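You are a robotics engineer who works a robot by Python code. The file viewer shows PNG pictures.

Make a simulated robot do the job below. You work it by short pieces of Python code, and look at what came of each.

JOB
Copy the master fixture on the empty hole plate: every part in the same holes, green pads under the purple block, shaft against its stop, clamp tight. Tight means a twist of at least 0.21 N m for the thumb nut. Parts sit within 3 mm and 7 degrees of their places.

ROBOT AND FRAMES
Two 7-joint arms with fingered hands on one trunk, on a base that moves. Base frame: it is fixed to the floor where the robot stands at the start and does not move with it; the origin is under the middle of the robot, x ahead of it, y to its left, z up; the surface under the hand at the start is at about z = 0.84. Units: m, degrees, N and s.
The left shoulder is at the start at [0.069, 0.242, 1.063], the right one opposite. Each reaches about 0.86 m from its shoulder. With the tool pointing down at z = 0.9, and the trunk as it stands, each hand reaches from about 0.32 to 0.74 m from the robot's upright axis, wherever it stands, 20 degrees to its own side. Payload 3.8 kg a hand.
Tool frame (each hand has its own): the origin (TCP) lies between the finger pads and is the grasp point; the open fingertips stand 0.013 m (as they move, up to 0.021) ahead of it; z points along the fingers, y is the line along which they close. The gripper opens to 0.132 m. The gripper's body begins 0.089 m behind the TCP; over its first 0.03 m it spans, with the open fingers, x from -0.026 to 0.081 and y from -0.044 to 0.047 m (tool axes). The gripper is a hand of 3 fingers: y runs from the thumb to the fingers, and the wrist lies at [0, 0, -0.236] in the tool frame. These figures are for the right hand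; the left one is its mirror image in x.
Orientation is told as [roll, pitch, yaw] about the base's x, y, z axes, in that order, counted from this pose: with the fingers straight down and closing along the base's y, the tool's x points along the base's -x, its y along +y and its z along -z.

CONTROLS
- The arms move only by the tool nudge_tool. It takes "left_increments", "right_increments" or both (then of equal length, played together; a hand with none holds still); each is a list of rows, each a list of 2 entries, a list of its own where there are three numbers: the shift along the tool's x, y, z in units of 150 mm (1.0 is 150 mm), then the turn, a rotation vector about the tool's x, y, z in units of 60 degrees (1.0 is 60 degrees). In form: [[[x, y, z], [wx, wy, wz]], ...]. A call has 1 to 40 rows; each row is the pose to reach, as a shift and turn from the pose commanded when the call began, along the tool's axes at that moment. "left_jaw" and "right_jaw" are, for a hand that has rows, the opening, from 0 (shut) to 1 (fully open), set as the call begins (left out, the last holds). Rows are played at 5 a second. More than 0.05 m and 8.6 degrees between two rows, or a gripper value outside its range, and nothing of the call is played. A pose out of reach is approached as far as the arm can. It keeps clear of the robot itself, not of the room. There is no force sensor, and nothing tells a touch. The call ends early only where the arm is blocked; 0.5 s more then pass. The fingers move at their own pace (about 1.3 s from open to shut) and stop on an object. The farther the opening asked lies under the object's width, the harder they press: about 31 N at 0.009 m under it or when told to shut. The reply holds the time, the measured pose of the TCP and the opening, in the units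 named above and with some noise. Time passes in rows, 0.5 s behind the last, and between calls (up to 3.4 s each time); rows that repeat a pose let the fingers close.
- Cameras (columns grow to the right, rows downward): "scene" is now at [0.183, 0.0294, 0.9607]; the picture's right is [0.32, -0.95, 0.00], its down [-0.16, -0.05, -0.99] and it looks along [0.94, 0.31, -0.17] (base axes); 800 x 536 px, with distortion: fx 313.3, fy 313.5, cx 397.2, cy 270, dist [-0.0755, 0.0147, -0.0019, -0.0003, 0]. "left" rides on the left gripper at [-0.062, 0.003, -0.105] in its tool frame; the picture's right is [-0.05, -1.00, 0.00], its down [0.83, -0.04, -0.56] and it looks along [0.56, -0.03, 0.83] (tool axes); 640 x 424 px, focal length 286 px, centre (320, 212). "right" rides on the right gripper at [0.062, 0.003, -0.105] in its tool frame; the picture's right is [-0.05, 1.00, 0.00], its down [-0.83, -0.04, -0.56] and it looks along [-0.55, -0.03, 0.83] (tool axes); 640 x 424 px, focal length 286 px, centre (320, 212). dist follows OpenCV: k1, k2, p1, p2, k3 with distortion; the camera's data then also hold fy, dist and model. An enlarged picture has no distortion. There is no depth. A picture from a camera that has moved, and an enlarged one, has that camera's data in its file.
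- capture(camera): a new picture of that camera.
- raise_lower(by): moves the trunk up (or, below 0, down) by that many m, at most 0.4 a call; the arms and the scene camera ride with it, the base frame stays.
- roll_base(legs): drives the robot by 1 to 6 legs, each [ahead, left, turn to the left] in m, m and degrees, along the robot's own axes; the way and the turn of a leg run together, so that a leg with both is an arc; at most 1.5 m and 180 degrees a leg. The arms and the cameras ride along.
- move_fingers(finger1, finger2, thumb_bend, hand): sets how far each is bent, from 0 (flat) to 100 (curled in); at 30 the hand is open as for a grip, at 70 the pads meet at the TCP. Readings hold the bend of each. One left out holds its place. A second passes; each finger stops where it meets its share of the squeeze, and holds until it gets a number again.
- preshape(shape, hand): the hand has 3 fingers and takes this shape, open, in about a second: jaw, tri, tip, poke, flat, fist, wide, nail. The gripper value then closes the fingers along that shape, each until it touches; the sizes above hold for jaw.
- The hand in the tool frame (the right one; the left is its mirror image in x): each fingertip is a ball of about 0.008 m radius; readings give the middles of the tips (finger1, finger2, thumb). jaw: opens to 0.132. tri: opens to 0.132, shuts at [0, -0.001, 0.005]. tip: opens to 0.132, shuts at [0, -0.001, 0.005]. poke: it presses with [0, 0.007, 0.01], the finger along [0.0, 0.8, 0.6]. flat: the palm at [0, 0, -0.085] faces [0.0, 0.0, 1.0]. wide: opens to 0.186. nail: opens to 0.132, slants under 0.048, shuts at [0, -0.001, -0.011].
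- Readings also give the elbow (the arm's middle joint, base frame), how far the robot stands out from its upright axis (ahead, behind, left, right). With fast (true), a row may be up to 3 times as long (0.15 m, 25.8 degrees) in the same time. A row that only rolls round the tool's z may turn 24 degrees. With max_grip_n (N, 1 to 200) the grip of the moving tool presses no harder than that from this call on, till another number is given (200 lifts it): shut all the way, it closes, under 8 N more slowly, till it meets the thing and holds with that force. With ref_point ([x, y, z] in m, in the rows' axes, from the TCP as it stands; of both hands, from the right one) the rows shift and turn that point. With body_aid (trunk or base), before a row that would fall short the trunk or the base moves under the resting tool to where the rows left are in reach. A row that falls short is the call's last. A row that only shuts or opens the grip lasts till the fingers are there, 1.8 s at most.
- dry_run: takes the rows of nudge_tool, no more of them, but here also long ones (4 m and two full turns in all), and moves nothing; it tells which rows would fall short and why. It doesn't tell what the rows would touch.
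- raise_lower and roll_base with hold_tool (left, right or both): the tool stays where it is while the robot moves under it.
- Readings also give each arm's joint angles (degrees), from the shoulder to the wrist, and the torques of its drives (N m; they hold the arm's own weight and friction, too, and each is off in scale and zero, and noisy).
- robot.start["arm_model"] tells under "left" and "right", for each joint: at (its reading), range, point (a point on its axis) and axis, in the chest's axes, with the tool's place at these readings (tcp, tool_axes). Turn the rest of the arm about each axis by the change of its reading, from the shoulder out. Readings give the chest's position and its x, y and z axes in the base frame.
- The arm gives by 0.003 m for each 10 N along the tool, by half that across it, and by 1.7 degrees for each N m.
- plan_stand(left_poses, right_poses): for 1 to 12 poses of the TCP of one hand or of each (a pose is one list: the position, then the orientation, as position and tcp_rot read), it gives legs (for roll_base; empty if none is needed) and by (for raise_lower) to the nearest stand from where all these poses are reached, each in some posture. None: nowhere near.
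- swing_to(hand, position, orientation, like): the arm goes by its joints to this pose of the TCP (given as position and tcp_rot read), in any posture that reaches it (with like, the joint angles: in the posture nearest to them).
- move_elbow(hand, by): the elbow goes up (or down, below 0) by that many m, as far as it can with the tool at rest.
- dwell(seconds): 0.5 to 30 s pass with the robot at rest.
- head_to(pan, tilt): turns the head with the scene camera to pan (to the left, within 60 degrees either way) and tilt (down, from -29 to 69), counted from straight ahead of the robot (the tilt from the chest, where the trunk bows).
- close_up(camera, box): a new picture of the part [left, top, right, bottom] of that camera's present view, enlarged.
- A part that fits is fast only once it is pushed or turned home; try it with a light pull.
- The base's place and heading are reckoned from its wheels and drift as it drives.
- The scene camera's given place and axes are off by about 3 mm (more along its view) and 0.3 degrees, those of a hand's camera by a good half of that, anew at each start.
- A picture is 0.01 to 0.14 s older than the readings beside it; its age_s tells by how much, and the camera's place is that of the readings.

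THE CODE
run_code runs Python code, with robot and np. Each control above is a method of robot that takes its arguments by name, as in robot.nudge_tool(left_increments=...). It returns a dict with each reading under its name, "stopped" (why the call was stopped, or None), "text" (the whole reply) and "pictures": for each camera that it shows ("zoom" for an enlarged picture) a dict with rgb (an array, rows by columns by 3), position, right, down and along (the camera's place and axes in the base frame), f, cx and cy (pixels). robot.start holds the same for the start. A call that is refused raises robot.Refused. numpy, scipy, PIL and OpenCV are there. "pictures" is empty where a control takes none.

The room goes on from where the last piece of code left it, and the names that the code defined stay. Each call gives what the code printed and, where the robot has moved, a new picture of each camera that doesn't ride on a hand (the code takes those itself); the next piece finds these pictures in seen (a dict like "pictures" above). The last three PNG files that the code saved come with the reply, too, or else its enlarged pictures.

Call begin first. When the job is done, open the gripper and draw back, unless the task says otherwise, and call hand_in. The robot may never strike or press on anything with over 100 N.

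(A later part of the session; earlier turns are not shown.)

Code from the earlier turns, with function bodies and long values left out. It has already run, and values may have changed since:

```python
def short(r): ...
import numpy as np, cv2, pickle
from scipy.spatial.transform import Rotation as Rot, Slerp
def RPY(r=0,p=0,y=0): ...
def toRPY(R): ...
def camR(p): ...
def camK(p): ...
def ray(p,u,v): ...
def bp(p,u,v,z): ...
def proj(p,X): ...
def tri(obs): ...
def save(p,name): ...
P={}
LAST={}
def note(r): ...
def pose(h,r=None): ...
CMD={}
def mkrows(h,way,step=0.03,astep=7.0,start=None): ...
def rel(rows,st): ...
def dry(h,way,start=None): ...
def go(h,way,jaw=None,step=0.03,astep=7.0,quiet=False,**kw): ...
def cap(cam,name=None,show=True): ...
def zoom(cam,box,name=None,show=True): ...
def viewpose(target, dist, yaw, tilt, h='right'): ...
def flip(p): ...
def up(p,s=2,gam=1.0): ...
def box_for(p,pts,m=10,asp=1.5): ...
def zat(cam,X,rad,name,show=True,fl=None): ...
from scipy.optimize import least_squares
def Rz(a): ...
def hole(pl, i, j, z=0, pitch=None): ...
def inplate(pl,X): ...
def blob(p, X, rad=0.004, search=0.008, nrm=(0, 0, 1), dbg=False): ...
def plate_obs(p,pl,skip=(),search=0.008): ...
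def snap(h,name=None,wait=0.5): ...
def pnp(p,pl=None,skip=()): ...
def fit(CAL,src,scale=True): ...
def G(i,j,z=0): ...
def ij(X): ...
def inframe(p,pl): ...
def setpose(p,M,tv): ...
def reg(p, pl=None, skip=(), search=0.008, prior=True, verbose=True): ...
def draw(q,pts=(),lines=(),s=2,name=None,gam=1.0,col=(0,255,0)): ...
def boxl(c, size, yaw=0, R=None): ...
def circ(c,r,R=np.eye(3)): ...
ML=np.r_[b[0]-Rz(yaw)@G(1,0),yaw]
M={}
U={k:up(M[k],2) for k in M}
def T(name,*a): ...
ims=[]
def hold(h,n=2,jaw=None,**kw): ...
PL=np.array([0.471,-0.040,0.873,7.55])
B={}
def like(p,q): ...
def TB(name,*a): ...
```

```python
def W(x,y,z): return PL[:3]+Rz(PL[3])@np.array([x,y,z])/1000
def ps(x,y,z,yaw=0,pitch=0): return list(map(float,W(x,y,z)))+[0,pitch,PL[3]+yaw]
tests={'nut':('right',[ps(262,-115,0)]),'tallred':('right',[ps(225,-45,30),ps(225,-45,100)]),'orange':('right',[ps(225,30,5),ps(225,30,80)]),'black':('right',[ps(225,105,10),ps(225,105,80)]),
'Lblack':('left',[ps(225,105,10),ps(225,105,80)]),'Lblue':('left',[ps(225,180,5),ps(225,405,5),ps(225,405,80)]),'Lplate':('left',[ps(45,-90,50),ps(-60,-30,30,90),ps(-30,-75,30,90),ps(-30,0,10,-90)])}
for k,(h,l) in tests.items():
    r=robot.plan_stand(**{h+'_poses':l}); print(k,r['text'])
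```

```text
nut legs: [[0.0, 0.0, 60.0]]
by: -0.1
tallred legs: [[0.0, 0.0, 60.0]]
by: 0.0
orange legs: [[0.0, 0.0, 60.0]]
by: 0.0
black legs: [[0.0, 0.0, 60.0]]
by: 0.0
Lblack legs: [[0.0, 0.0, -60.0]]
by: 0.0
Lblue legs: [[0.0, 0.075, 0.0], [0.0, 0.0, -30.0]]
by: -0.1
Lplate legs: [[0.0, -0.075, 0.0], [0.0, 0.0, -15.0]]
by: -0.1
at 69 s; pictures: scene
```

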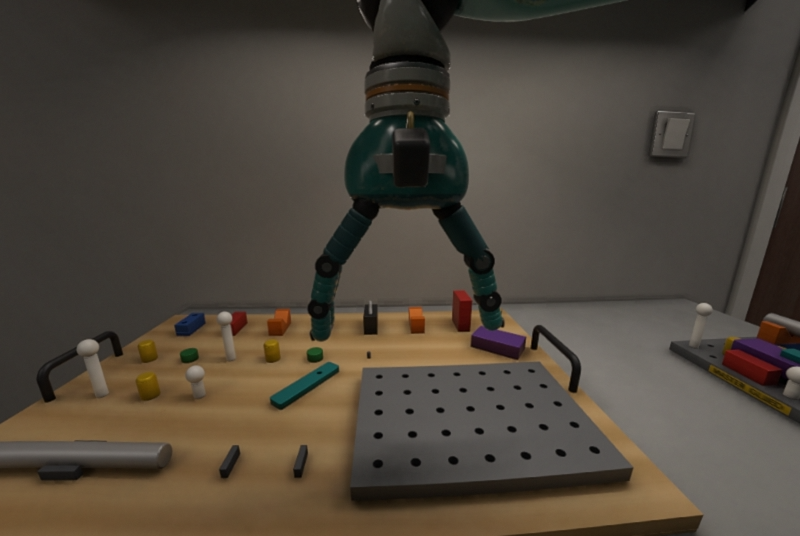

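```python
go('right',[([0.45,-0.2,1.08],RPY(0,0,7.5))])
r=dry('left',[([0.42,0.3,1.15],RPY(0,20,30))])
if 'every' in r['text']: go('left',[([0.42,0.3,1.15],RPY(0,20,30))])
p=cap('left'); P['self']=p; save(up(p,1.5,0.7),'d1.png'); print(LAST['stands out'],LAST['left_joint angles'])
note(robot.head_to(pan=0,tilt=69))
```

```text
right at [ 0.45   -0.1977  1.0786] [ 0.  -0.1  7.7] err mm [ 0.   2.3 -1.4] [ 0.  -0.1  0.2] open 0.132 t 71.7
every row is in reach
left fingertips at the last pose, as now bent (base frame): [[0.391, 0.369, 1.141], [0.371, 0.357, 1.149], [0.456, 0.234, 1.146]]
left at [0.4177 0.2978 1.1503] [-0.4 19.8 29.9] err mm [-2.3 -2.2  0.3] [-0.2 -0.4  0. ] open 0.1317 t 74.1
[0.542, 0.28, 0.499, 0.504] [-48.9, 146.6, 63.0, 71.8, -38.9, 102.0, -37.8]
at 76 s; pictures: scene, d1.png
```

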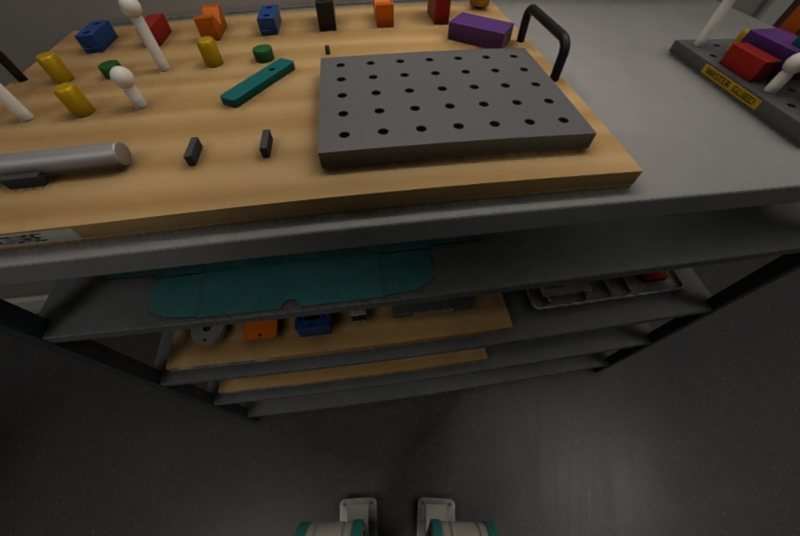

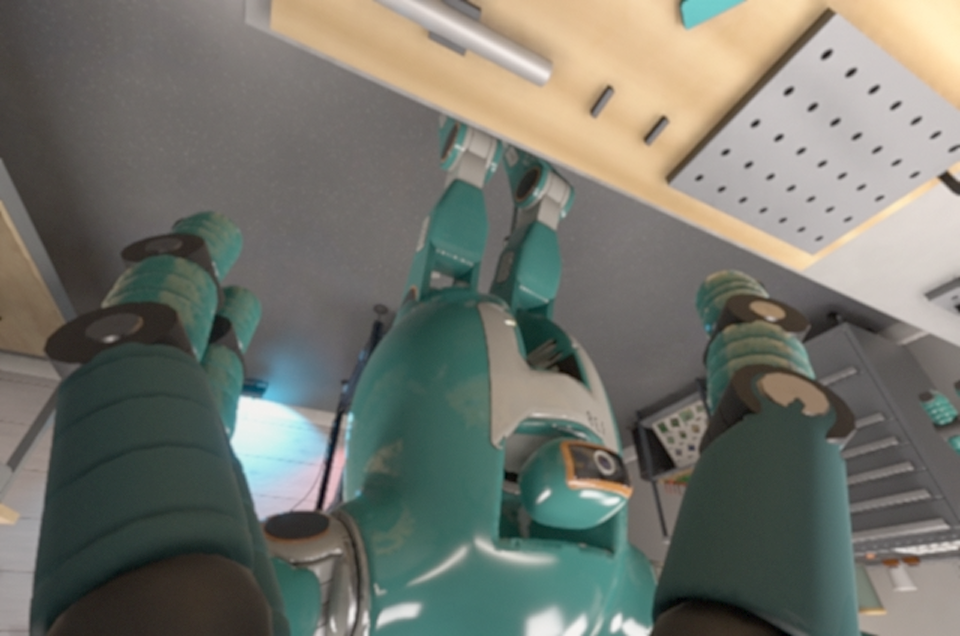

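```python
lib6=r'''
AM=robot.start['arm_model']
def fk(h,q,r=None):
    m=AM[h];R=np.eye(3);t=np.zeros(3);pts=[]
    for k in range(7):
        pt=np.array(m['point'][k]);pts.append(R@pt+t)
        Rk=Rot.from_rotvec(np.array(m['axis'][k])/np.linalg.norm(m['axis'][k])*np.radians(q[k]-m['at'][k])).as_matrix()
        t=t+R@(pt-Rk@pt);R=R@Rk
    r=r or LAST;C=np.array(r['chest axes']).T;c=np.array(r['chest position'])
    return c+C@(R@m['tcp']+t),C@R@np.array(m['tool_axes']).T,[c+C@p for p in pts]
def ik(h,p,R,q0,w=0.0005):
    rg=np.array(AM[h]['range'],float);q0=np.clip(q0,rg[:,0]+1,rg[:,1]-1)
    def f(q):
        a,B_,_=fk(h,q);return np.r_[(a-p)*100,Rot.from_matrix(B_@R.T).as_rotvec()*20,(q-q0)*w]
    s=least_squares(f,q0,bounds=(rg[:,0],rg[:,1]));return s.x,np.linalg.norm(s.fun[:6])
'''
open('lib6.py','w').write(lib6); exec(lib6)
note(robot.head_to(pan=0,tilt=25))
for h in('left','right'):
    a,R,pts=fk(h,LAST[h+'_joint angles']); print(h,a,LAST[h+'_position'],toRPY(R),LAST[h+'_joint angles'],pts[3])
for yaw in (7.5,97.5,187.5,-82.5):
    q,e=ik('left',np.array([0.45,0.2,1.08]),RPY(0,0,yaw),np.array([100,50,75,90,-105,90,0])); print(yaw,q,e,fk('left',q)[2][3])
```

```text
left [0.4178 0.2983 1.1506] [0.418, 0.2978, 1.1502] [-0.3332 19.8219 29.894 ] [-48.8, 146.6, 62.9, 71.8, -38.9, 102.0, -37.8] [0.1996 0.4216 1.3568]
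right [ 0.4498 -0.1989  1.079 ] [0.4489, -0.1969, 1.0784] [-0.0741  0.0902  7.4383] [103.5, 66.9, -74.9, 101.8, 106.9, -93.7, -39.4] [ 0.2691 -0.435   1.2881]
7.5 [ 81.4284  56.3236 -40.7846 101.0133 -87.4001 115.     -21.0341] 0.00012264947090633295 [0.2955 0.4223 1.1894]
97.5 [ 81.4216  56.3334 -40.7786 101.0433 -87.3869 115.      68.9874] 0.00014063716169345774 [0.2954 0.4224 1.1894]
187.5 [ 81.4308  56.317  -40.7855 101.0399 -87.3886 115.     159.0013] 0.00019675950843698136 [0.2955 0.4223 1.1894]
-82.5 [  81.4376   56.3072  -40.7915  101.0102  -87.4019  115.     -111.0195] 0.0001565258575244224 [0.2955 0.4222 1.1894]
at 77 s; pictures: scene
```

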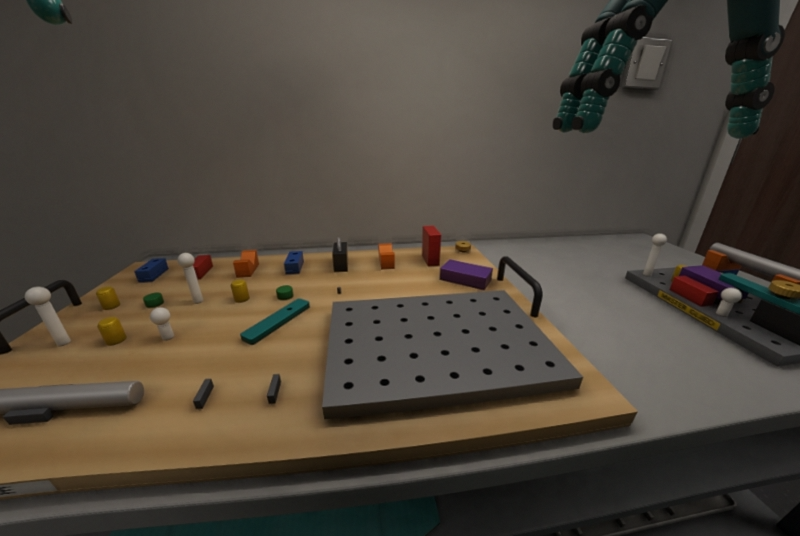

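```python
for pos in ([0.45,0.2,1.08],[0.4,-0.1,0.9],[0.62,0.3,0.88]):
  for q0 in ([103,67,-75,102,-107,94,0],[30,120,50,110,-32,110,-30]):
    q,e=ik('left',np.array(pos),RPY(0,0,7.5),np.array(q0,float)); print(pos,q.round(0),round(e,3),fk('left',q)[2][3])
```

```text
[0.45, 0.2, 1.08] [ 98.  66. -66. 102. -76.  98. -24.] 0.0 [0.2741 0.4367 1.2666]
[0.45, 0.2, 1.08] [-66. 147.  90.  96. -68.  84. -32.] 1.633 [0.221  0.4296 1.3148]
[0.4, -0.1, 0.9] [ 93.  16. -76.  83. -96.  86.   3.] 0.0 [0.3495 0.194  1.158 ]
[0.4, -0.1, 0.9] [-66. 147.  73. 129. -88.  31.  -0.] 21.481 [0.2227 0.4331 1.3061]
[0.62, 0.3, 0.88] [ 83.  43. -70.  43. -93.  83. -66.] 0.0 [0.3285 0.3562 1.1519]
[0.62, 0.3, 0.88] [  75.   38.  -42.   43. -117.   93.  -69.] 0.0 [0.3246 0.346  1.1121]
at 77 s; pictures: none, as the robot has not moved
```

```python
try:
    r=note(robot.swing_to(hand='left',position=[0.45,0.25,1.12],orientation=[0,0,7.5],like=[100,70,-66,100,-76,98,-24])); CMD.pop('left',None); print(r['stopped'],r['left_position'],r['left_joint angles'],r['left_elbow'])
except robot.Refused as e: print('refused',e)
```

```text
None [0.4505, 0.2496, 1.1195] [101.1, 72.4, -66.5, 98.8, -72.6, 102.1, -30.8] [0.2501, 0.4618, 1.2829]
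at 83 s; pictures: scene
```

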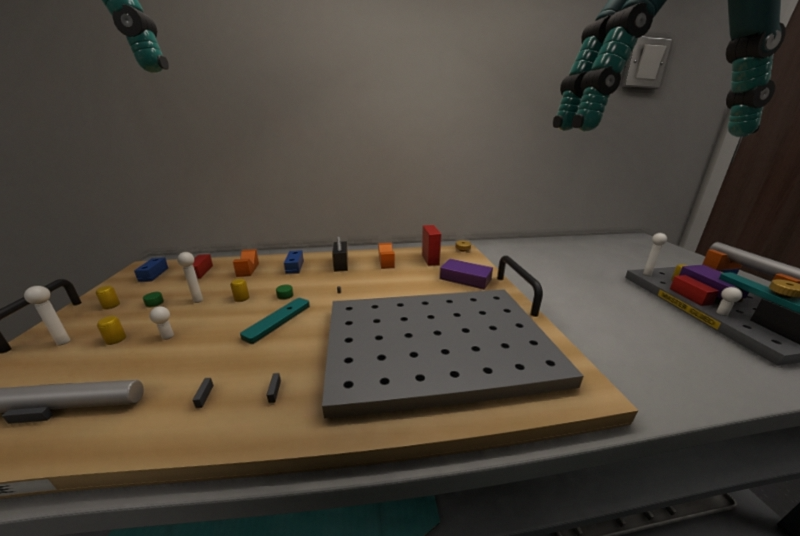

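```python
go('right',[([0.45,-0.2,1.12],RPY(0,0,0))]); go('left',[([0.45,0.25,1.13],RPY(0,0,0))])
r=note(robot.raise_lower(by=-0.08)); CMD.clear(); short(r)
r=note(robot.roll_base(legs=[[0,0,7.4],[0.06,0,0]])); CMD.clear(); short(r); print(r['stands out'],r['chest axes'])
note(robot.head_to(pan=-55,tilt=14))
q=zat('scene',ML[:3]+Rz(ML[3])@np.array([-0.03,0.0,0.015]),0.045,'mlow'); save(up(q,1.3,0.6),'mlow.png'); print(q['position'])
```

```text
right at [ 0.4514 -0.1981  1.1186] [ 0.   0.1 -0.1] err mm [ 1.4  1.9 -1.4] [ 0.   0.1 -0.1] open 0.132 t 84.2
left at [0.4497 0.25   1.1283] [0. 0. 0.] err mm [-0.3  0.  -1.7] [0. 0. 0.] open 0.1317 t 85.0
{'stopped': None, 'time_s': 86.5, 'left_position': [0.4487, 0.2496, 1.0519], 'left_tcp_rot': [-0.1, -0.4, 0.0], 'left_opening': 0.1317, 'right_position': [0.4486, -0.1991, 1.0414], 'right_tcp_rot': [0.0, 0.0, -0.1], 'right_opening': 0.132, 'robot x, y, heading': [0.0035, 0.0042, 0.1], 'trunk travel left (down, up)': [-0.395, 0.087], 'chest position': [0.0344, 0.0004, 1.0967], 'head pan, tilt': [0.1, 24.9]}
{'stopped': None, 'time_s': 88.6, 'left_position': [0.4718, 0.3138, 1.051], 'left_tcp_rot': [-0.1, -0.2, 7.4], 'left_opening': 0.1317, 'right_position': [0.5298, -0.1318, 1.0402], 'right_tcp_rot': [0.0, 0.2, 7.4], 'right_opening': 0.132, 'robot x, y, heading': [0.0595, 0.0074, 7.4], 'trunk travel left (down, up)': [-0.396, 0.085], 'chest position': [0.093, 0.0115, 1.0979], 'head pan, tilt': [0.1, 24.9]}
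[0.536, 0.28, 0.545, 0.512] [[0.9041, 0.1178, -0.4108], [-0.1292, 0.9916, 0.0], [0.4073, 0.0531, 0.9117]]
[ 0.2295 -0.0378  0.9787]
at 90 s; pictures: scene, mlow.png
```

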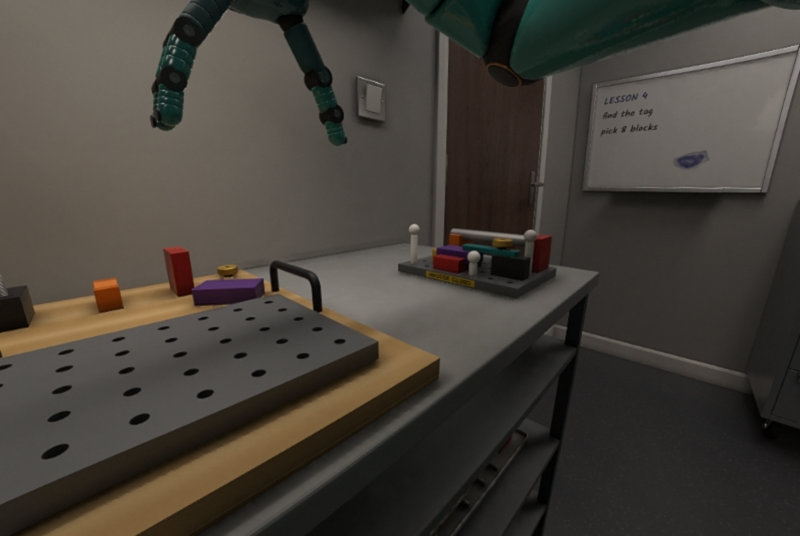

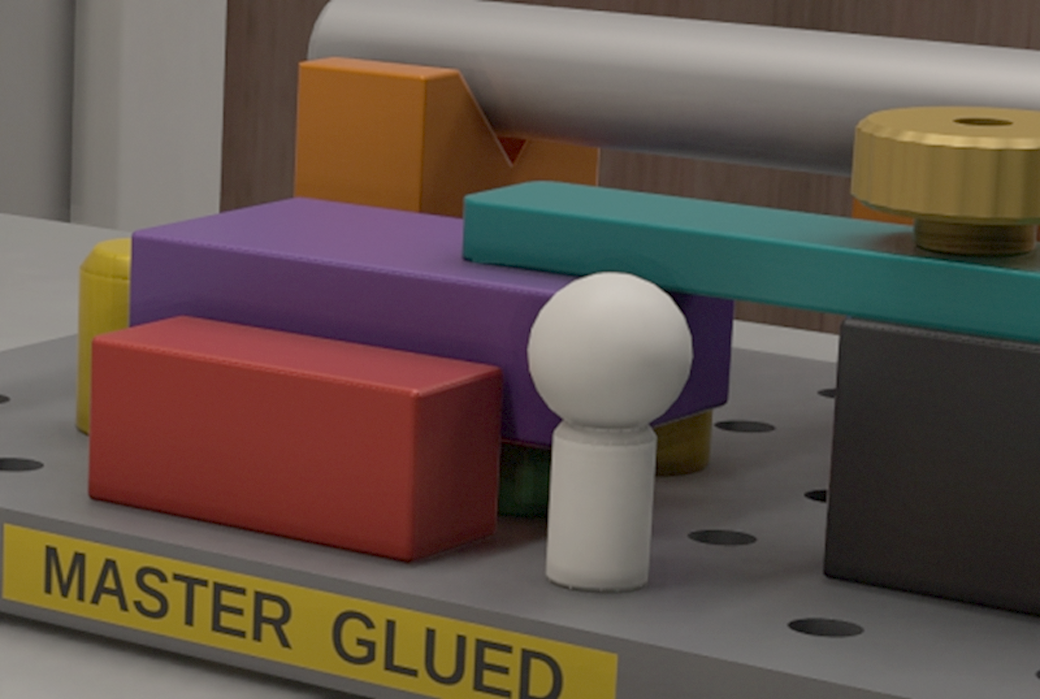

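```python
note(robot.head_to(pan=-20,tilt=15))
go('right',[(W(0,-260,200),RPY(0,0,7.5))])
def calviews(h,specs):
    out=[]
    for (d,yaw,pit,rol) in specs:
        R=Rz(7.5+yaw)@RPY(rol,pit,0)
        camp=np.array([0.062,0.003,-0.105])*[1 if h=='right' else -1,1,1]; al=np.array([-0.55 if h=='right' else 0.56,-0.03,0.83])
        pos=PL[:3]-R@al*d-R@camp
        rows,st=mkrows(h,[(pos,R)],step=0.1,astep=25); r=robot.dry_run(**{h+'_increments':rel(rows,st)})
        if 'every row' not in r['text']: print('skip',d,yaw,pit,rol,r['text'][:150]); continue
        go(h,[(pos,R)],quiet=True); p=snap(h); p['cmd']=CMD[h]; q=reg(p,PL); 
        p['pnp']=(camR(q),-camR(q)@q['position']); out.append(p); print(np.round(pos,3),p['q'])
    return out
go('left',[(W(20,100,150),RPY(0,0,7.5))])
CL=calviews('left',[(0.24,0,0,0),(0.24,0,-20,0),(0.26,0,0,-18),(0.24,-45,0,0),(0.24,-90,0,0),(0.24,-90,15,0),(0.24,45,0,0),(0.24,90,0,0),(0.24,90,-18,0),(0.24,135,0,0),(0.24,180,0,0)])
for src in ('cam','tool','cmd'): fit(CL,src,False)
```

```text
right at [ 0.5034 -0.2992  1.0749] [0.1 0.3 7.4] err mm [-1.8 -1.5  1.9] [ 0.1  0.3 -0.1] open 0.132 t 93.1
left at [0.4779 0.0615 1.0237] [-0.1 -0.2  7.4] err mm [ 0.2 -0.3  0.7] [-0.1 -0.2 -0.1] open 0.1317 t 95.4
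reg n 33 res mm med 0.04 max 0.52 shift [ 0.4  0.  -1.6] [0.2  0.05 0.06]
[ 0.542 -0.026  0.967] [124.6, 24.5, -71.7, 77.2, -80.5, 95.8, -9.5]
reg n 35 res mm med 0.05 max 0.16 shift [ 1.5 -0.5 -1.2] [ 0.05 -0.07  0.12]
[ 0.506 -0.031  0.986] [130.3, 27.9, -74.4, 100.7, -92.5, 93.1, 11.0]
reg n 35 res mm med 0.04 max 0.24 shift [ 0.6  0.4 -1.4] [0.08 0.12 0.14]
[0.549 0.009 0.977] [115.1, 40.7, -64.3, 92.8, -80.1, 83.0, -11.5]
reg n 35 res mm med 0.05 max 0.18 shift [ 0.5  0.8 -0.8] [ 0.12 -0.09  0.06]
[ 0.531 -0.081  0.967] [126.4, 15.5, -70.5, 69.5, -81.9, 96.6, -52.7]
reg n 35 res mm med 0.04 max 0.11 shift [-0.6 -0.1 -0.9] [-0.03 -0.14 -0.03]
[ 0.485 -0.111  0.967] [126.6, 12.2, -68.2, 74.8, -82.4, 97.4, -89.0]
reg n 35 res mm med 0.03 max 0.08 shift [-0.4  0.4 -2.2] [-0.   -0.18 -0.04]
[ 0.487 -0.133  0.945] [133.3, -4.3, -76.7, 48.5, -79.6, 105.4, -99.2]
reg n 35 res mm med 0.04 max 0.14 shift [ 0.6  1.  -1.7] [0.09 0.15 0.1 ]
[0.512 0.02  0.967] [132.8, 36.5, -85.3, 92.1, -69.0, 84.5, 37.3]
reg n 35 res mm med 0.04 max 0.13 shift [ 0.9  2.6 -1.9] [0.06 0.23 0.06]
[0.457 0.031 0.967] [137.8, 41.2, -89.0, 105.7, -65.7, 78.7, 89.6]
reg n 35 res mm med 0.03 max 0.09 shift [-0.4  2.3 -1.2] [-0.06  0.11  0.12]
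[ 0.462 -0.001  0.985] [143.8, 23.3, -92.0, 86.3, -60.5, 95.4, 87.5]
reg n 35 res mm med 0.04 max 0.09 shift [-0.8  3.1 -2.3] [-0.04  0.05  0.03]
[0.411 0.001 0.967] [145.8, 37.1, -95.1, 111.0, -60.5, 69.5, 140.4]
reg n 35 res mm med 0.04 max 0.10 shift [-0.4  3.2 -1.2] [-0.08 -0.1   0.15]
[ 0.4   -0.054  0.967] [165.4, 23.6, -112.5, 103.4, -37.6, 55.3, 173.0]
cam [ 0.4712 -0.0412  0.8737  0.0005  0.0003  0.1289  0.0012 -0.0012  0.0002  0.     -0.0003  0.0048  0.    ] 
 [[ 0.35  0.58  0.08  0.12  0.11 -0.02]
 [-0.55  0.8   0.04 -0.06 -0.34  0.07]
 [ 0.05 -0.    0.19 -0.32  0.01  0.28]
 [-0.37 -0.77 -0.73 -0.02 -0.06 -0.03]
 [-0.4   0.39 -0.58 -0.22 -0.09 -0.33]
 [-0.43  0.11  0.49 -0.15 -0.02 -0.24]
 [ 0.37  0.55  0.03 -0.1   0.08  0.11]
 [-0.23 -0.38  0.28  0.12  0.28 -0.05]
 [ 1.17  0.42 -0.06 -0.28  0.11  0.08]
 [ 0.6  -0.49  0.66  0.14 -0.2  -0.15]
 [-0.56 -1.21 -0.4   0.13 -0.38  0.27]]
tool [ 0.4705 -0.0417  0.8731 -0.0006  0.0004  0.1257 -0.0626  0.0012 -0.1036 -0.4523  0.4754 -1.5632  0.    ] 
 [[ 0.34  0.69 -0.21  0.21 -0.21  0.49]
 [-0.48 -0.09 -0.4   0.12 -0.41  0.49]
 [ 0.52 -0.63  0.44 -0.25 -0.41 -0.06]
 [ 0.05  0.82 -0.13 -0.1   0.1   0.03]
 [-0.31 -0.68  0.13  0.45 -0.02  0.12]
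 [ 0.15  0.07 -0.19  0.12  0.06  0.07]
 [ 0.2  -0.51 -1.38 -0.12 -0.22 -0.1 ]
 [-0.28  0.28  0.09 -0.33 -0.12 -0.02]
 [-0.63 -0.41  1.   -0.17  0.37 -0.12]
 [ 0.38 -0.09  0.3   0.05 -0.04 -0.23]
 [ 0.06  0.55  0.35 -0.06  0.03 -0.38]]
cmd [ 0.4712 -0.0412  0.8735 -0.0001  0.0007  0.136  -0.0625  0.0021 -0.1046 -0.4497  0.4781 -1.571   0.    ] 
 [[ 0.88  1.2  -1.04  0.2   0.34  0.45]
 [-0.42  0.86  0.37 -0.37 -0.63  0.4 ]
 [-0.27 -1.28  0.35  0.41  0.4  -0.16]
 [ 0.3  -0.09 -0.12 -0.2   0.35 -0.71]
 [ 0.13  0.31  0.18 -0.46 -0.01 -0.62]
 [-0.36 -0.41 -0.06  0.26  0.12 -0.59]
 [-0.65 -0.4   0.56  0.04 -0.71 -0.15]
 [-0.2   0.64  0.18 -0.29 -0.37  0.64]
 [ 1.13 -0.51 -0.48 -0.21  0.62  0.37]
 [-0.   -0.73  0.8   0.66 -0.07  0.78]
 [-0.53  0.41 -0.73 -0.62 -0.35 -0.42]]
at 120 s; pictures: scene
```

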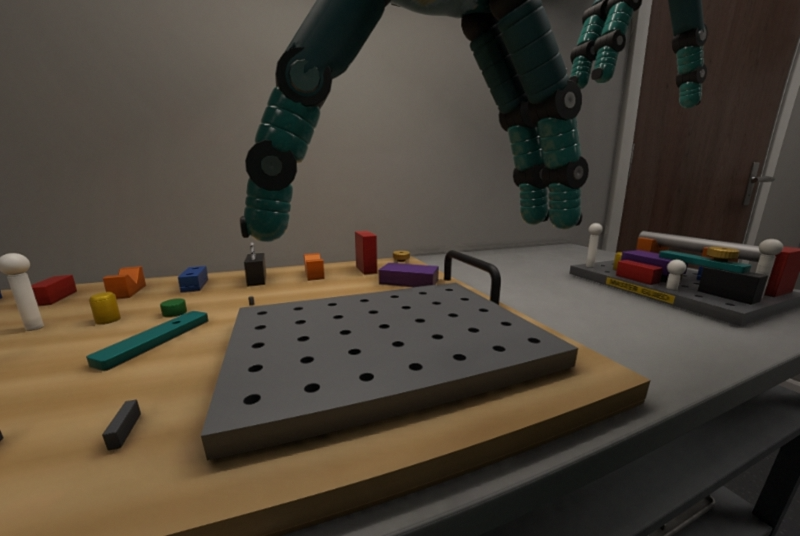

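```python
xl=[fit(CL,s,False) for s in ('cam','tool','cmd')] if False else None
go('left',[(W(-20,100,150),RPY(0,0,100)),(W(40,300,170),RPY(0,0,7.4))])
go('right',[(W(0,-80,150),RPY(0,0,7.4))])
CR=calviews('right',[(0.24,0,0,0),(0.24,0,20,0),(0.26,0,0,18),(0.24,-45,0,0),(0.24,-90,0,0),(0.24,-90,18,0),(0.24,-135,0,0),(0.24,45,0,0),(0.24,90,0,0),(0.24,90,-15,0),(0.24,130,0,0)])
import io,contextlib
with contextlib.redirect_stdout(io.StringIO()):
    XR={s:fit(CR,s,False) for s in ('cam','tool','cmd')}; XL={s:fit(CL,s,False) for s in ('cam','tool','cmd')}
for s in XR: print(s,XR[s],XL[s],sep='\n')
```

```text
left at [0.4715 0.2604 1.0427] [-0.1 -0.2  7.1] err mm [ 0.3 -2.3 -0.3] [-0.1 -0.2 -0.3] open 0.1317 t 126.6
right at [ 0.4802 -0.1206  1.0213] [-0.1 -0.2  7.4] err mm [-1.3 -1.3 -1.7] [-0.1 -0.2 -0. ] open 0.1319 t 128.4
reg n 35 res mm med 0.03 max 0.10 shift [ 1.  -0.7  1. ] [-0.07 -0.01 -0.06]
[ 0.401 -0.045  0.967] [113.6, 60.0, -62.4, 133.5, 107.4, -94.1, 10.5]
reg n 35 res mm med 0.03 max 0.25 shift [ 2.3 -0.5  0.6] [-0.06 -0.14  0.06]
[ 0.437 -0.04   0.985] [110.7, 56.3, -62.7, 109.8, 120.7, -102.4, -6.3]
reg n 35 res mm med 0.03 max 0.07 shift [ 0.6 -1.8 -0.1] [-0.11  0.04  0.04]
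[ 0.395 -0.08   0.98 ] [99.1, 82.6, -48.6, 141.2, 112.8, -78.3, -5.2]
reg n 35 res mm med 0.03 max 0.07 shift [-0.5  0.7  0. ] [ 0.02 -0.05  0.16]
[0.418 0.006 0.967] [119.5, 52.2, -67.9, 123.9, 106.2, -92.5, 54.3]
reg n 35 res mm med 0.03 max 0.13 shift [-0.9  0.5 -0.2] [0.08 0.02 0.05]
[0.466 0.03  0.967] [123.0, 49.6, -74.1, 112.5, 105.7, -90.5, 90.5]
reg n 35 res mm med 0.03 max 0.06 shift [-0.2 -0.1 -0.1] [-0.01  0.04  0.07]
[ 0.47  -0.002  0.984] [113.3, 67.4, -64.7, 121.8, 108.6, -77.9, 81.7]
reg n 35 res mm med 0.04 max 0.11 shift [-1.1  1.7  0.5] [-0.03  0.02 -0.05]
[0.517 0.013 0.967] [123.4, 52.5, -77.3, 105.1, 105.8, -90.1, 124.8]
skip 0.24 45 0 0 right hand would fall short: row 4, 5, 6, 7, 8 (row 4: joint 1, 7 at its end (1 is at the shoulder); short by 0.016 m and 19.0 degrees; another postur
skip 0.24 90 0 0 right hand would fall short: row 4, 5, 6 (row 4: joint 1, 7 at its end (1 is at the shoulder); short by 0.016 m and 16.0 degrees; another posture of t
skip 0.24 90 -15 0 right hand would fall short: row 5, 6 (row 5: joint 1, 3, 7 at its end (1 is at the shoulder); short by 0.028 m and 24.0 degrees; another posture of t
skip 0.24 130 0 0 right hand would fall short: row 4 (row 4: joint 1, 3, 7 at its end (1 is at the shoulder); short by 0.016 m and 15.0 degrees; another posture of the 
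cam
[ 0.4707 -0.041   0.8768  0.0006 -0.001   0.1325 -0.0015  0.0025 -0.0033  0.0001  0.0013  0.0005  0.    ]
[ 0.4712 -0.0412  0.8737  0.0005  0.0003  0.1289  0.0012 -0.0012  0.0002  0.     -0.0003  0.0048  0.    ]
tool
[ 0.471  -0.0408  0.874   0.0014 -0.0007  0.1326  0.0611  0.0019 -0.1073 -0.453  -0.4749  1.571   0.    ]
[ 0.4705 -0.0417  0.8731 -0.0006  0.0004  0.1257 -0.0626  0.0012 -0.1036 -0.4523  0.4754 -1.5632  0.    ]
cmd
[ 0.472  -0.0408  0.8767  0.0013  0.0023  0.1276  0.0611  0.0033 -0.1091 -0.4537 -0.4761  1.5772  0.    ]
[ 0.4712 -0.0412  0.8735 -0.0001  0.0007  0.136  -0.0625  0.0021 -0.1046 -0.4497  0.4781 -1.571   0.    ]
at 142 s; pictures: scene
```

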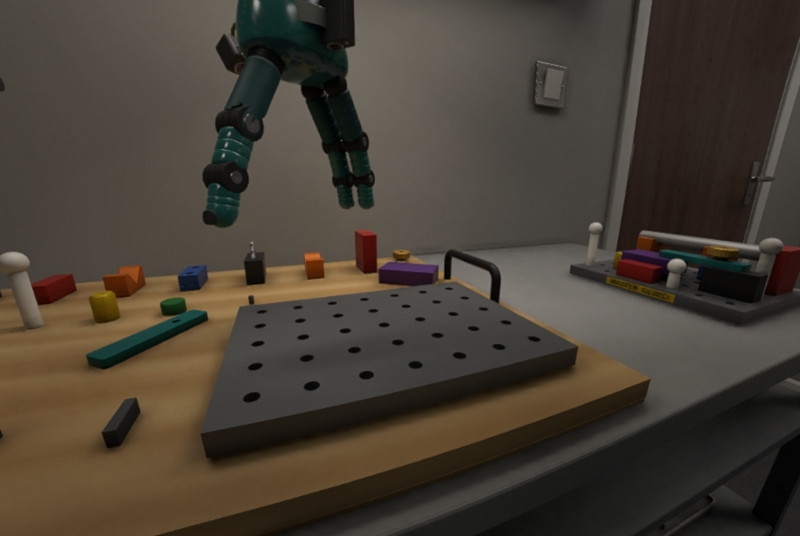

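```python
def fj(x):
    out=[];Rp=Rz(x[3])
    for C,o,nom in ((CL,4,[-0.062,0.003,-0.105]),(CR,10,[0.062,0.003,-0.105])):
        for p in C:
            Mx,tv=p['pnp'][:2];c=x[:3]+Rp@(-Mx.T@tv);Rc=Rp@Mx.T;t,R=p['tool']
            out+=list((t+R@x[o:o+3]-c)*1000/0.6)+list(Rot.from_matrix(R@Rot.from_rotvec(x[o+3:o+6]).as_matrix()@Rc.T).as_rotvec()/0.0015)
        out+=list((x[o:o+3]-nom)/0.0017)
    return np.array(out)
s=least_squares(fj,np.r_[PL,XL['tool'][6:12],XR['tool'][6:12]],x_scale=0.001); x=s.x; print(x,s.fun.std())
PL=x[:4].copy(); HE={'left':(x[4:7],Rot.from_rotvec(x[7:10]).as_matrix()),'right':(x[10:13],Rot.from_rotvec(x[13:16]).as_matrix())}
lib7=r'''
def intool(p,h):
    q=dict(p);c,Rc=HE[h];s=-1 if p.get('flipped') else 1
    q['position']=c;q['right'],q['down'],q['along']=Rc.T*np.array([[s],[s],[1]]);return q
def sphl(q,c,r):
    d=np.array(c)-q['position'];L=np.linalg.norm(d);d=d/L;a=np.cross(d,[0.3,0.5,0.1]);a/=np.linalg.norm(a);b=np.cross(d,a)
    return circ(np.array(c)-d*r*r/L,r*np.sqrt(1-r*r/L/L),np.c_[a,b,d])
def W(x,y,z): return PL[:3]+Rz(PL[3])@np.array([x,y,z],float)/1000
def toP(X): return Rz(PL[3]).T@(np.array(X)-PL[:3])*1000
YAW={}
def curP(h):
    p,R=CMD.get(h) or pose(h);e=toRPY(Rz(PL[3]).T@R)
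    if h in YAW: e[2]+=360*np.round((YAW[h]-e[2])/360)
    return np.r_[toP(p),e[2],e[1],e[0]]
def wayP(h,pts,astep=7.0):
    # pts: (x,y,z[,yaw[,pitch[,roll]]]) in mm and degrees, plate frame; the yaw is not wrapped
    cur=curP(h);way=[]
    for t in pts:
        t=np.r_[t,cur[3:4] if len(t)==3 else [],np.zeros(2)][:6]
        n=int(max(1,np.ceil(abs(t[3]-cur[3])/60)))
        for k in range(1,n+1):
            u=cur+(t-cur)*k/n;way.append((W(*u[:3]),Rz(PL[3])@RPY(u[5],u[4],u[3])))
        cur=t
    return way,cur
def gp(h,*pts,jaw=None,step=30,quiet=False,check=False,**kw):
    way,cur=wayP(h,pts)
    if check:
        rows,st=mkrows(h,way,step=0.06,astep=20);r=robot.dry_run(**{h+'_increments':rel(rows,st)})
        if 'every row' not in r['text']: print('NOT MOVED:',r['text']); raise RuntimeError('reach')
    r=go(h,way,jaw=None if jaw is None else min(1,jaw/132),step=step/1000,quiet=True,**kw);YAW[h]=cur[3]
    p,R=pose(h)
    if not quiet: print(h,'cmd',cur.round(1),'read',toP(p).round(1),toRPY(Rz(PL[3]).T@R).round(1),'open %.1f'%(r[h+'_opening']*1000),'q',np.round(r[h+'_joint angles']).astype(int))
    if r['stopped']: raise RuntimeError('stopped: '+str(r['stopped']))
    return r
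def grip(h,mm,n=4,**kw):
    r=hold(h,n,jaw=min(1,mm/132),**kw);print('opening %.1f'%(r[h+'_opening']*1000),'tips',(np.array(r[h+'_fingertips'])*1000).round(1).tolist());return r
def hold(h,n=2,jaw=None,**kw):
    p,R=CMD.get(h) or pose(h); return go(h,[(p,R)]*n,jaw=jaw,quiet=True,**kw)
'''
open('lib7.py','w').write(lib7); exec(lib7)
YAW={'left':0,'right':-135}
gp('right',(0,-60,120,-60),(0,-100,130,0),jaw=20); gp('left',(40,250,130,0),jaw=20)
ims=[]
for h in ('left','right'):
    r=grip(h,20); p=intool(cap(h),h); b=box_for(p,np.array(r[h+'_fingertips']),40); q=intool(zoom(h,b),h)
    ims.append(draw(q,r[h+'_fingertips'],[sphl(q,t,0.008) for t in r[h+'_fingertips']],s=1))
save(np.hstack(ims),'d1.png')
```

```text
[ 0.4707 -0.0414  0.8733  7.419  -0.0626  0.0017 -0.1038 -0.4516  0.4761 -1.5669  0.061   0.0019 -0.1065 -0.4523 -0.4766  1.5738] 0.831977899030767
right cmd [   0. -100.  130.    0.    0.    0.] read [  -0.4 -101.6  129.3] [-0.3 -0.1  0.2] open 20.9 q [ 111   79  -59  123  110 -100  -18]
left cmd [ 40. 250. 130.   0.   0.   0.] read [ 39.1 248.7 131. ] [ 0.  -0.1 -0.1] open 84.6 q [130  70 -83 113 -67  89 -20]
opening 19.1 tips [[-11.9, 13.9, 3.8], [12.3, 13.7, 3.9], [-0.9, -15.5, 2.6]]
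opening 20.9 tips [[11.9, 18.6, 5.2], [-12.6, 16.6, 4.7], [0.2, -18.6, 3.8]]
at 150 s; pictures: scene, d1.png
```

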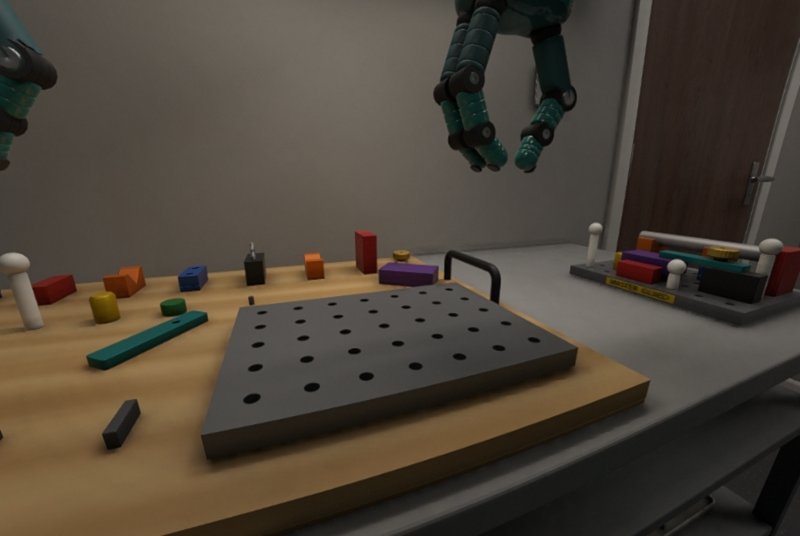

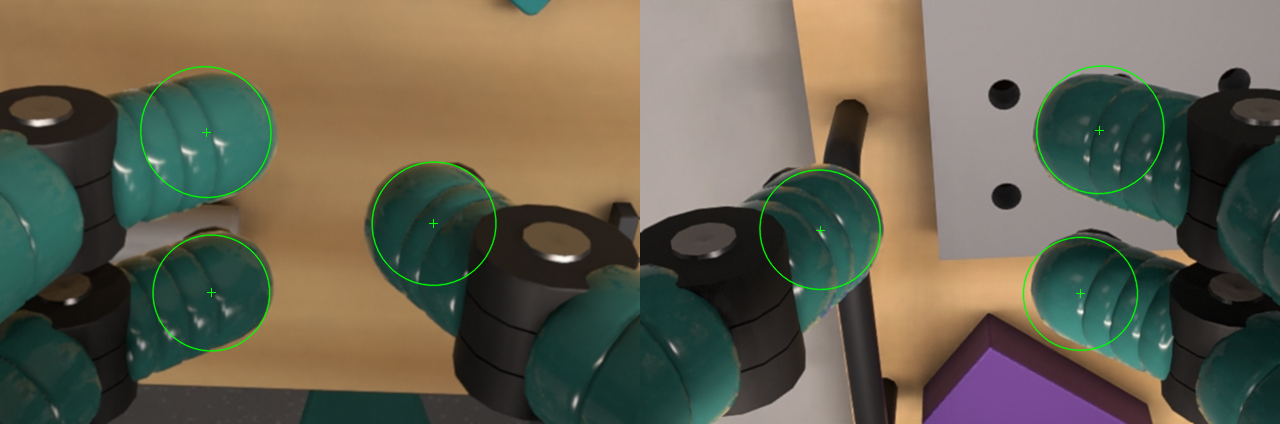

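```python
lib8=r'''
def TT(p,R): T=np.eye(4);T[:3,:3]=R;T[:3,3]=p;return T
def ap(T,X): return np.array(X)@T[:3,:3].T+T[:3,3]
inv=np.linalg.inv
def Tp(x,y,z,yaw=0): return TT(np.array([x,y,z])/1000,Rz(yaw))
def sT(T): return 'xyz %s rot %s'%((T[:3,3]*1000).round(2),Rot.from_matrix(T[:3,:3]).as_euler('xyz',degrees=True).round(2))
def sTool(T): return 'xyz %s rpy %s'%((T[:3,3]*1000).round(2),toRPY(T[:3,:3]).round(2))
# primitives in mm, part frame: origin at the middle of the bottom face, x along the length
def Vprof(L=50,H=26,a=15,d=15): return [(-L/2,0),(L/2,0),(L/2,H),(a,H),(0,H-d),(-a,H),(-L/2,H)]
def Bprof(L,H,x0=0): return [(x0-L/2,0),(x0+L/2,0),(x0+L/2,H),(x0-L/2,H)]
MOD={'pad':dict(col='green',prims=[('cyl',0,0,10,0,12,1)],pegs=[(0,0)],round=True),
 'yel':dict(col='yellow',prims=[('cyl',0,0,10,0,22,0),('ring',0,0,8,25)],pegs=[(0,0)],round=True),
 'ws':dict(col='white',prims=[('cyl',0,0,6,0,18,0),('sph',0,0,28,9)],pegs=[(0,0)],round=True),
 'wt':dict(col='white',prims=[('cyl',0,0,6,0,50,0),('sph',0,0,60,9)],pegs=[(0,0)],round=True),
 'blue':dict(col='blue',prims=[('prism',Bprof(50,20),20)],pegs=[(-15,0),(15,0)]),
 'V':dict(col='orange',prims=[('prism',Vprof(),22)],pegs=[(-15,0),(15,0)]),
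 'rs':dict(col='red',prims=[('prism',Bprof(50,22),20)],pegs=[(-15,0),(15,0)]),
 'rt':dict(col='red',prims=[('prism',Bprof(50,55),20)],pegs=[(-15,0),(15,0)]),
 'blk':dict(col='black',prims=[('prism',Bprof(50,32),20)],pegs=[(-15,0),(15,0)]),
 'pur':dict(col='purple',prims=[('prism',Bprof(68,20),38)],pegs=[]),
 'strap':dict(col='teal',prims=[('prism',Bprof(90,8,20),20)],pegs=[]),
 'nut':dict(col='gold',prims=[('cyl',0,0,15,5,14,0)],pegs=[],round=True)}
def samples(m,c,ds=1.0):
    # c: camera in the part frame (mm). gives points and tangents
    Ps=[];Ts=[]
    def seg(a,b,mg=1.5):
        a=np.array(a,float);b=np.array(b,float);L=np.linalg.norm(b-a)
        if L<2*mg+0.1: return
        for t in np.linspace(mg,L-mg,max(2,int(L/ds))): Ps.append(a+(b-a)*t/L);Ts.append((b-a)/L)
    def arc(o,r,z,a0,a1):
        for t in np.linspace(a0,a1,max(3,int(abs(a1-a0)*r/ds))): Ps.append(np.array([o[0]+r*np.cos(t),o[1]+r*np.sin(t),z]));Ts.append(np.array([-np.sin(t),np.cos(t),0]))
    for pr in m['prims']:
        if pr[0]=='cyl':
            _,x,y,r,z0,z1,top=pr;d=np.hypot(c[0]-x,c[1]-y);a=np.arctan2(c[1]-y,c[0]-x);b=np.arccos(min(1,r/d))
            for s in(-1,1): seg([x+r*np.cos(a+s*b),y+r*np.sin(a+s*b),z0],[x+r*np.cos(a+s*b),y+r*np.sin(a+s*b),z1],1.0)
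            arc((x,y),r,z0,a-b,a+b)
            if top:
                if c[2]>z1: arc((x,y),r-0.15,z1-0.15,0,2*np.pi)
                else: arc((x,y),r,z1,a-b,a+b)
        elif pr[0]=='ring':
            if c[2]>pr[4]: arc(pr[1:3],pr[3],pr[4],0,2*np.pi)
        elif pr[0]=='sph':
            o=np.array(pr[1:4],float);r=pr[4];d=o-c;L=np.linalg.norm(d);d/=L;a=np.cross(d,[0,0,1]);a/=np.linalg.norm(a);b=np.cross(d,a)
            for t in np.linspace(0,2*np.pi,int(2*np.pi*r/ds)):
                X=o-d*r*r/L+r*np.sqrt(1-r*r/L/L)*(a*np.cos(t)+b*np.sin(t))
                if X[2]<o[2]-0.55*r and abs((X-o)@a)<6.5: continue
                Ps.append(X);Ts.append(-a*np.sin(t)+b*np.cos(t))
        elif pr[0]=='prism':
            pf=np.array(pr[1],float);w=pr[2]/2;n=len(pf);vis=[]
            for k in range(n):
                a,b=pf[k],pf[(k+1)%n];nr=np.array([b[1]-a[1],a[0]-b[0]]);vis.append(nr@(c[[0,2]]-a)>0)
            for k in range(n):
                a,b=pf[k],pf[(k+1)%n]
                for s in(-1,1):
                    if vis[k] or s*c[1]>w: seg([a[0],s*w,a[1]],[b[0],s*w,b[1]])
                if vis[k] or vis[k-1]: seg([a[0],-w,a[1]],[a[0],w,a[1]])
    return np.array(Ps)/1000,np.array(Ts)
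def iscol(rgb,col):
    hsv=cv2.cvtColor((rgb/255).astype(np.float32)[None],cv2.COLOR_RGB2HSV)[0];h,s,v=hsv.T
    return {'green':(h>85)&(h<150)&(s>0.35),'yellow':(h>38)&(h<66)&(s>0.62),'white':(s<0.33)&(v>0.3),'blue':(h>205)&(h<250)&(s>0.3),
      'orange':(h>8)&(h<33)&(s>0.68),'red':((h<12)|(h>345))&(s>0.5),'black':(v<0.42)&(s<0.45),'purple':(h>255)&(h<320)&(s>0.25),
      'teal':(h>155)&(h<200)&(s>0.3),'gold':(h>28)&(h<52)&(s>0.5),'finger':(h>152)&(h<205)&(s>0.22)}[col]
def fingermask(q,hT,tips):
    # rough outline of the fingers of a hand at pose hT (frame of q)
    m=np.zeros(q['rgb'].shape[:2],np.uint8)
    for k,t in enumerate(tips):
        t=np.array(t);s=1 if k<2 else -1;chain=[(t,0.0088),(t+[0,s*0.016,-0.015],0.0108),(t+[0,s*0.030,-0.045],0.012),(t+[0,s*0.018,-0.07],0.011)]
        for (a,ra),(b,rb) in zip(chain[:-1],chain[1:]):
            for u in np.linspace(0,1,8):
                X=ap(hT,a+(b-a)*u);r=ra+(rb-ra)*u;dd=(X-q['position'])@q['along']
                if dd<0.03: continue
                cv2.fillConvexPoly(m,np.round(np.clip(proj(q,sphl(q,X,r)),-5000,5000)).astype(np.int32),1)
    return m
def edges(q,m,T,rng):
    c=ap(inv(T),q['position'])*1000;Pm,Tm=samples(m,c);X=ap(T,Pm);uv=proj(q,X);d=proj(q,X+Tm@T[:3,:3].T*1e-4)-uv
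    d/=np.linalg.norm(d,axis=1)[:,None];n=np.c_[-d[:,1],d[:,0]];ppm=q['f']/((T[:3,3]-q['position'])@q['along'])/1000
    if 'sm' not in q: q['sm']=cv2.GaussianBlur(255*(q['rgb'].astype(np.float32)/255)**0.7,(0,0),0.8);q['sm0']=cv2.GaussianBlur(q['rgb'].astype(np.float32),(0,0),1.2)
    K=int(rng*ppm)+3;E=max(3,int(0.6*ppm));s=np.arange(-K-E,K+E+1);H,W_=q['rgb'].shape[:2]
    mx=(uv[:,0:1]+n[:,0:1]*s).astype(np.float32);my=(uv[:,1:2]+n[:,1:2]*s).astype(np.float32)
    pr=sum(cv2.remap(q['sm'],mx+np.float32(o)*d[:,0:1].astype(np.float32),my+np.float32(o)*d[:,1:2].astype(np.float32),cv2.INTER_LINEAR,borderMode=cv2.BORDER_REPLICATE) for o in(-2,0,2))/3
    p0=cv2.remap(q['sm0'],mx,my,cv2.INTER_LINEAR,borderMode=cv2.BORDER_REPLICATE)
    g=np.zeros(pr.shape[:2]);g[:,1:-1]=np.linalg.norm(pr[:,2:]-pr[:,:-2],axis=2)
    ic=iscol(p0.reshape(-1,3),m['col']).reshape(g.shape);fi=iscol(p0.reshape(-1,3),'finger').reshape(g.shape)
    ok=(np.roll(ic,E,1)|np.roll(ic,-E,1))
    if m['col']!='teal': ok&=~(np.roll(fi,E,1)|np.roll(fi,-E,1))
    ok&=(mx>2)&(my>2)&(mx<W_-3)&(my<H-3);ok[:,:E+1]=False;ok[:,-E-1:]=False
    if 'mask' in q: ok&=cv2.remap(q['mask'],mx,my,cv2.INTER_NEAREST)==0
    ok&=(g>=np.roll(g,1,1))&(g>=np.roll(g,-1,1))&(g>5)
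    sc=np.where(ok,np.sqrt(g)*np.exp(-0.5*(s/(K*0.8))**2),0);k=sc.argmax(1);i=np.where(sc.max(1)>0)[0];k=k[i]
    a,b,c_=g[i,k-1],g[i,k],g[i,k+1];off=s[k]+0.5*(a-c_)/np.minimum(a-2*b+c_,-1e-6)
    return Pm[i],uv[i]+n[i]*off[:,None],n[i],ppm
def fitpart(kind,qs,T0,sig=(3,3,3,3,3,5),rngs=(3,2,1.2,0.7,0.5),verbose=True):
    m=MOD[kind] if isinstance(kind,str) else kind;sig=np.array(sig,float).copy()
    if m.get('round'): sig[5]=1e-3
    def mk(x): return TT(T0[:3,3]+x[:3]/1000,T0[:3,:3]@Rot.from_rotvec(np.radians(x[3:])).as_matrix())
    x=np.zeros(6)
    for rng in rngs:
        E=[edges(q,m,mk(x),rng) for q in qs]
        def f(x):
            T=mk(x);r=np.concatenate([((proj(q,ap(T,e[0]))-e[1])*e[2]).sum(1)/e[3] for q,e in zip(qs,E) if len(e[0])])
            c=max(0.12,rng/5);r=np.sign(r)*c*np.sqrt(np.log1p((r/c)**2))/0.3
            return np.r_[r,x/sig]
        s=least_squares(f,x);x=s.x
    T=mk(x);sd=np.sqrt(np.diag(inv(s.jac.T@s.jac)))
    for q,e in zip(qs,E): q['e']=e[1]
    if verbose: print('fit',sT(T),'n',[len(e[0]) for e in E],'med res',[round(float(np.median(abs(((proj(q,ap(T,e[0]))-e[1])*e[2]).sum(1)/e[3]))),2) if len(e[0]) else None for q,e in zip(qs,E)],'sd',sd.round(2))
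    return T
PEG=(3.5,10)
def overlay(kind,q,T,extra=(),gam=0.8,size=(640,424),pegs=True):
    m=MOD[kind] if isinstance(kind,str) else kind
    im=(255*(q['rgb']/255.)**gam).astype(np.uint8);Pm,_=samples(m,ap(inv(T),q['position'])*1000,1.5)
    for a in proj(q,ap(T,Pm)): cv2.circle(im,(int(a[0]*16),int(a[1]*16)),20,(255,0,255),-1,cv2.LINE_AA,4)
    L=list(extra)
    if pegs: L+=[ap(T,circ([x/1000,y/1000,-PEG[1]/1000],PEG[0]/1000)) for x,y in m['pegs']]
    for l in L: cv2.polylines(im,[np.round(proj(q,l)*16).astype(np.int32)],False,(0,255,255),1,cv2.LINE_AA,4)
    return cv2.resize(im,size,interpolation=cv2.INTER_AREA)
def camT(q): return TT(q['position'],camR(q).T)
def withT(p,T):
    q={k:v for k,v in p.items() if k not in('sm','sm0','mask')};q['position']=T[:3,3].copy();q['right'],q['down'],q['along']=T[:3,:3].T;return q
def readT(h):
    p,R=pose(h);return TT(toP(p)/1000,Rz(PL[3]).T@R)
def cmdT(h):
    p,R=CMD.get(h) or pose(h);return TT(toP(p)/1000,Rz(PL[3]).T@R)
USED=set()
def look(h,doreg=True,wait=0.5,verbose=False):
    # hand picture in the plate frame and the tool's pose there
    if wait: note(robot.dwell(seconds=wait))
    p=cap(h);He=TT(*HE[h]);q=withT(p,readT(h)@He);q['n']=0
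    if doreg: q=reg(q,None,skip=USED,search=0.006,verbose=verbose)
    q['toolT']=camT(q)@inv(He);q['tips']=LAST[h+'_fingertips'];q['cam']=h
    return q
SC={}
def lookscene(verbose=False):
    p=cap('scene');q0=inframe(p,PL);q0=withT(q0,camT(q0)@SC.get('off',np.eye(4)))
    b=box_for(q0,[G(i,j) for i in(-0.4,6.4) for j in(-0.4,4.4)],4);z=withT(zoom('scene',b),camT(q0))
    z=reg(z,None,skip=USED,search=0.007,verbose=verbose);q=withT(p,camT(z));q['n']=z['n'];q['cam']='scene';q['z']=z
    if z['n']>=12: SC['off']=inv(camT(inframe(p,PL)))@camT(z)
    return q
def zm(q,X,rad):
    X=np.array(X,float);uv=proj(q,X)[0];d=(X-q['position'])@q['along'];r=rad*q['f']/d;H,W_=q['rgb'].shape[:2];h=min(2*r,H);w=min(h*W_/H,W_)
    l=np.clip(uv[0]-w/2,0,W_-w);t=np.clip(uv[1]-h/2,0,H-h)
    z=withT(zoom(q['cam'],[l,t,l+w,t+h]),camT(q))
    if q['cam']!='scene':
        z=flip(z);z['mask']=fingermask(z,q['toolT'],q['tips'])
    return z
def out(*ims,name='o'):
    rows=[np.hstack(ims[k:k+2]) if len(ims[k:k+2])==2 else np.hstack([ims[k],ims[k]*0]) for k in range(0,len(ims),2)] if len(ims)>1 else [ims[0]]
    save(np.vstack(rows),name+'.png')
'''
open('lib8.py','w').write(lib8); exec(lib8)
r=grip('left',40,n=8)
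gp('left',(130,177,60,0),(130,177,30,0),check=True)
q=look('left',verbose=True); print(sTool(q['toolT']))
s=lookscene(True)
T0=Tp(130,177,-16); z1=zm(q,ap(T0,[0,0,.006]),0.025); z2=zm(s,ap(T0,[0,0,.006]),0.025)
T=fitpart('pad',[z1,z2],T0); T1=fitpart('pad',[z1],T0)
out(overlay('pad',z1,T),overlay('pad',z2,T))
```

```text
opening 39.8 tips [[-12.6, 28.1, 5.5], [12.1, 28.1, 4.5], [0.5, -28.7, 3.4]]
left cmd [130. 177.  30.   0.   0.   0.] read [129.5 176.6  31.6] [ 0.  -0.1 -0.1] open 40.1 q [121  50 -88  90 -77  81 -25]
reg n 14 res mm med 0.04 max 0.11 shift [0.9 0.4 0.1] [-0.02  0.03  0.01]
xyz [130.29 177.03  31.9 ] rpy [-0.08 -0.23 -0.13]
reg n 35 res mm med 0.01 max 0.04 shift [ 6.8 -2.8 -0.8] [-0.03  0.21  0.23]
fit xyz [129.2  177.93 -15.62] rot [ 0.13 -0.32 -0.  ] n [74, 80] med res [0.35, 0.07] sd [0.11 0.11 0.05 0.47 0.38 0.  ]
fit xyz [131.27 176.96 -10.87] rot [-5.11  2.06 -0.09] n [85] med res [0.12] sd [0.5  0.14 0.78 0.85 1.16 0.  ]
at 154 s; pictures: scene, o.png
```

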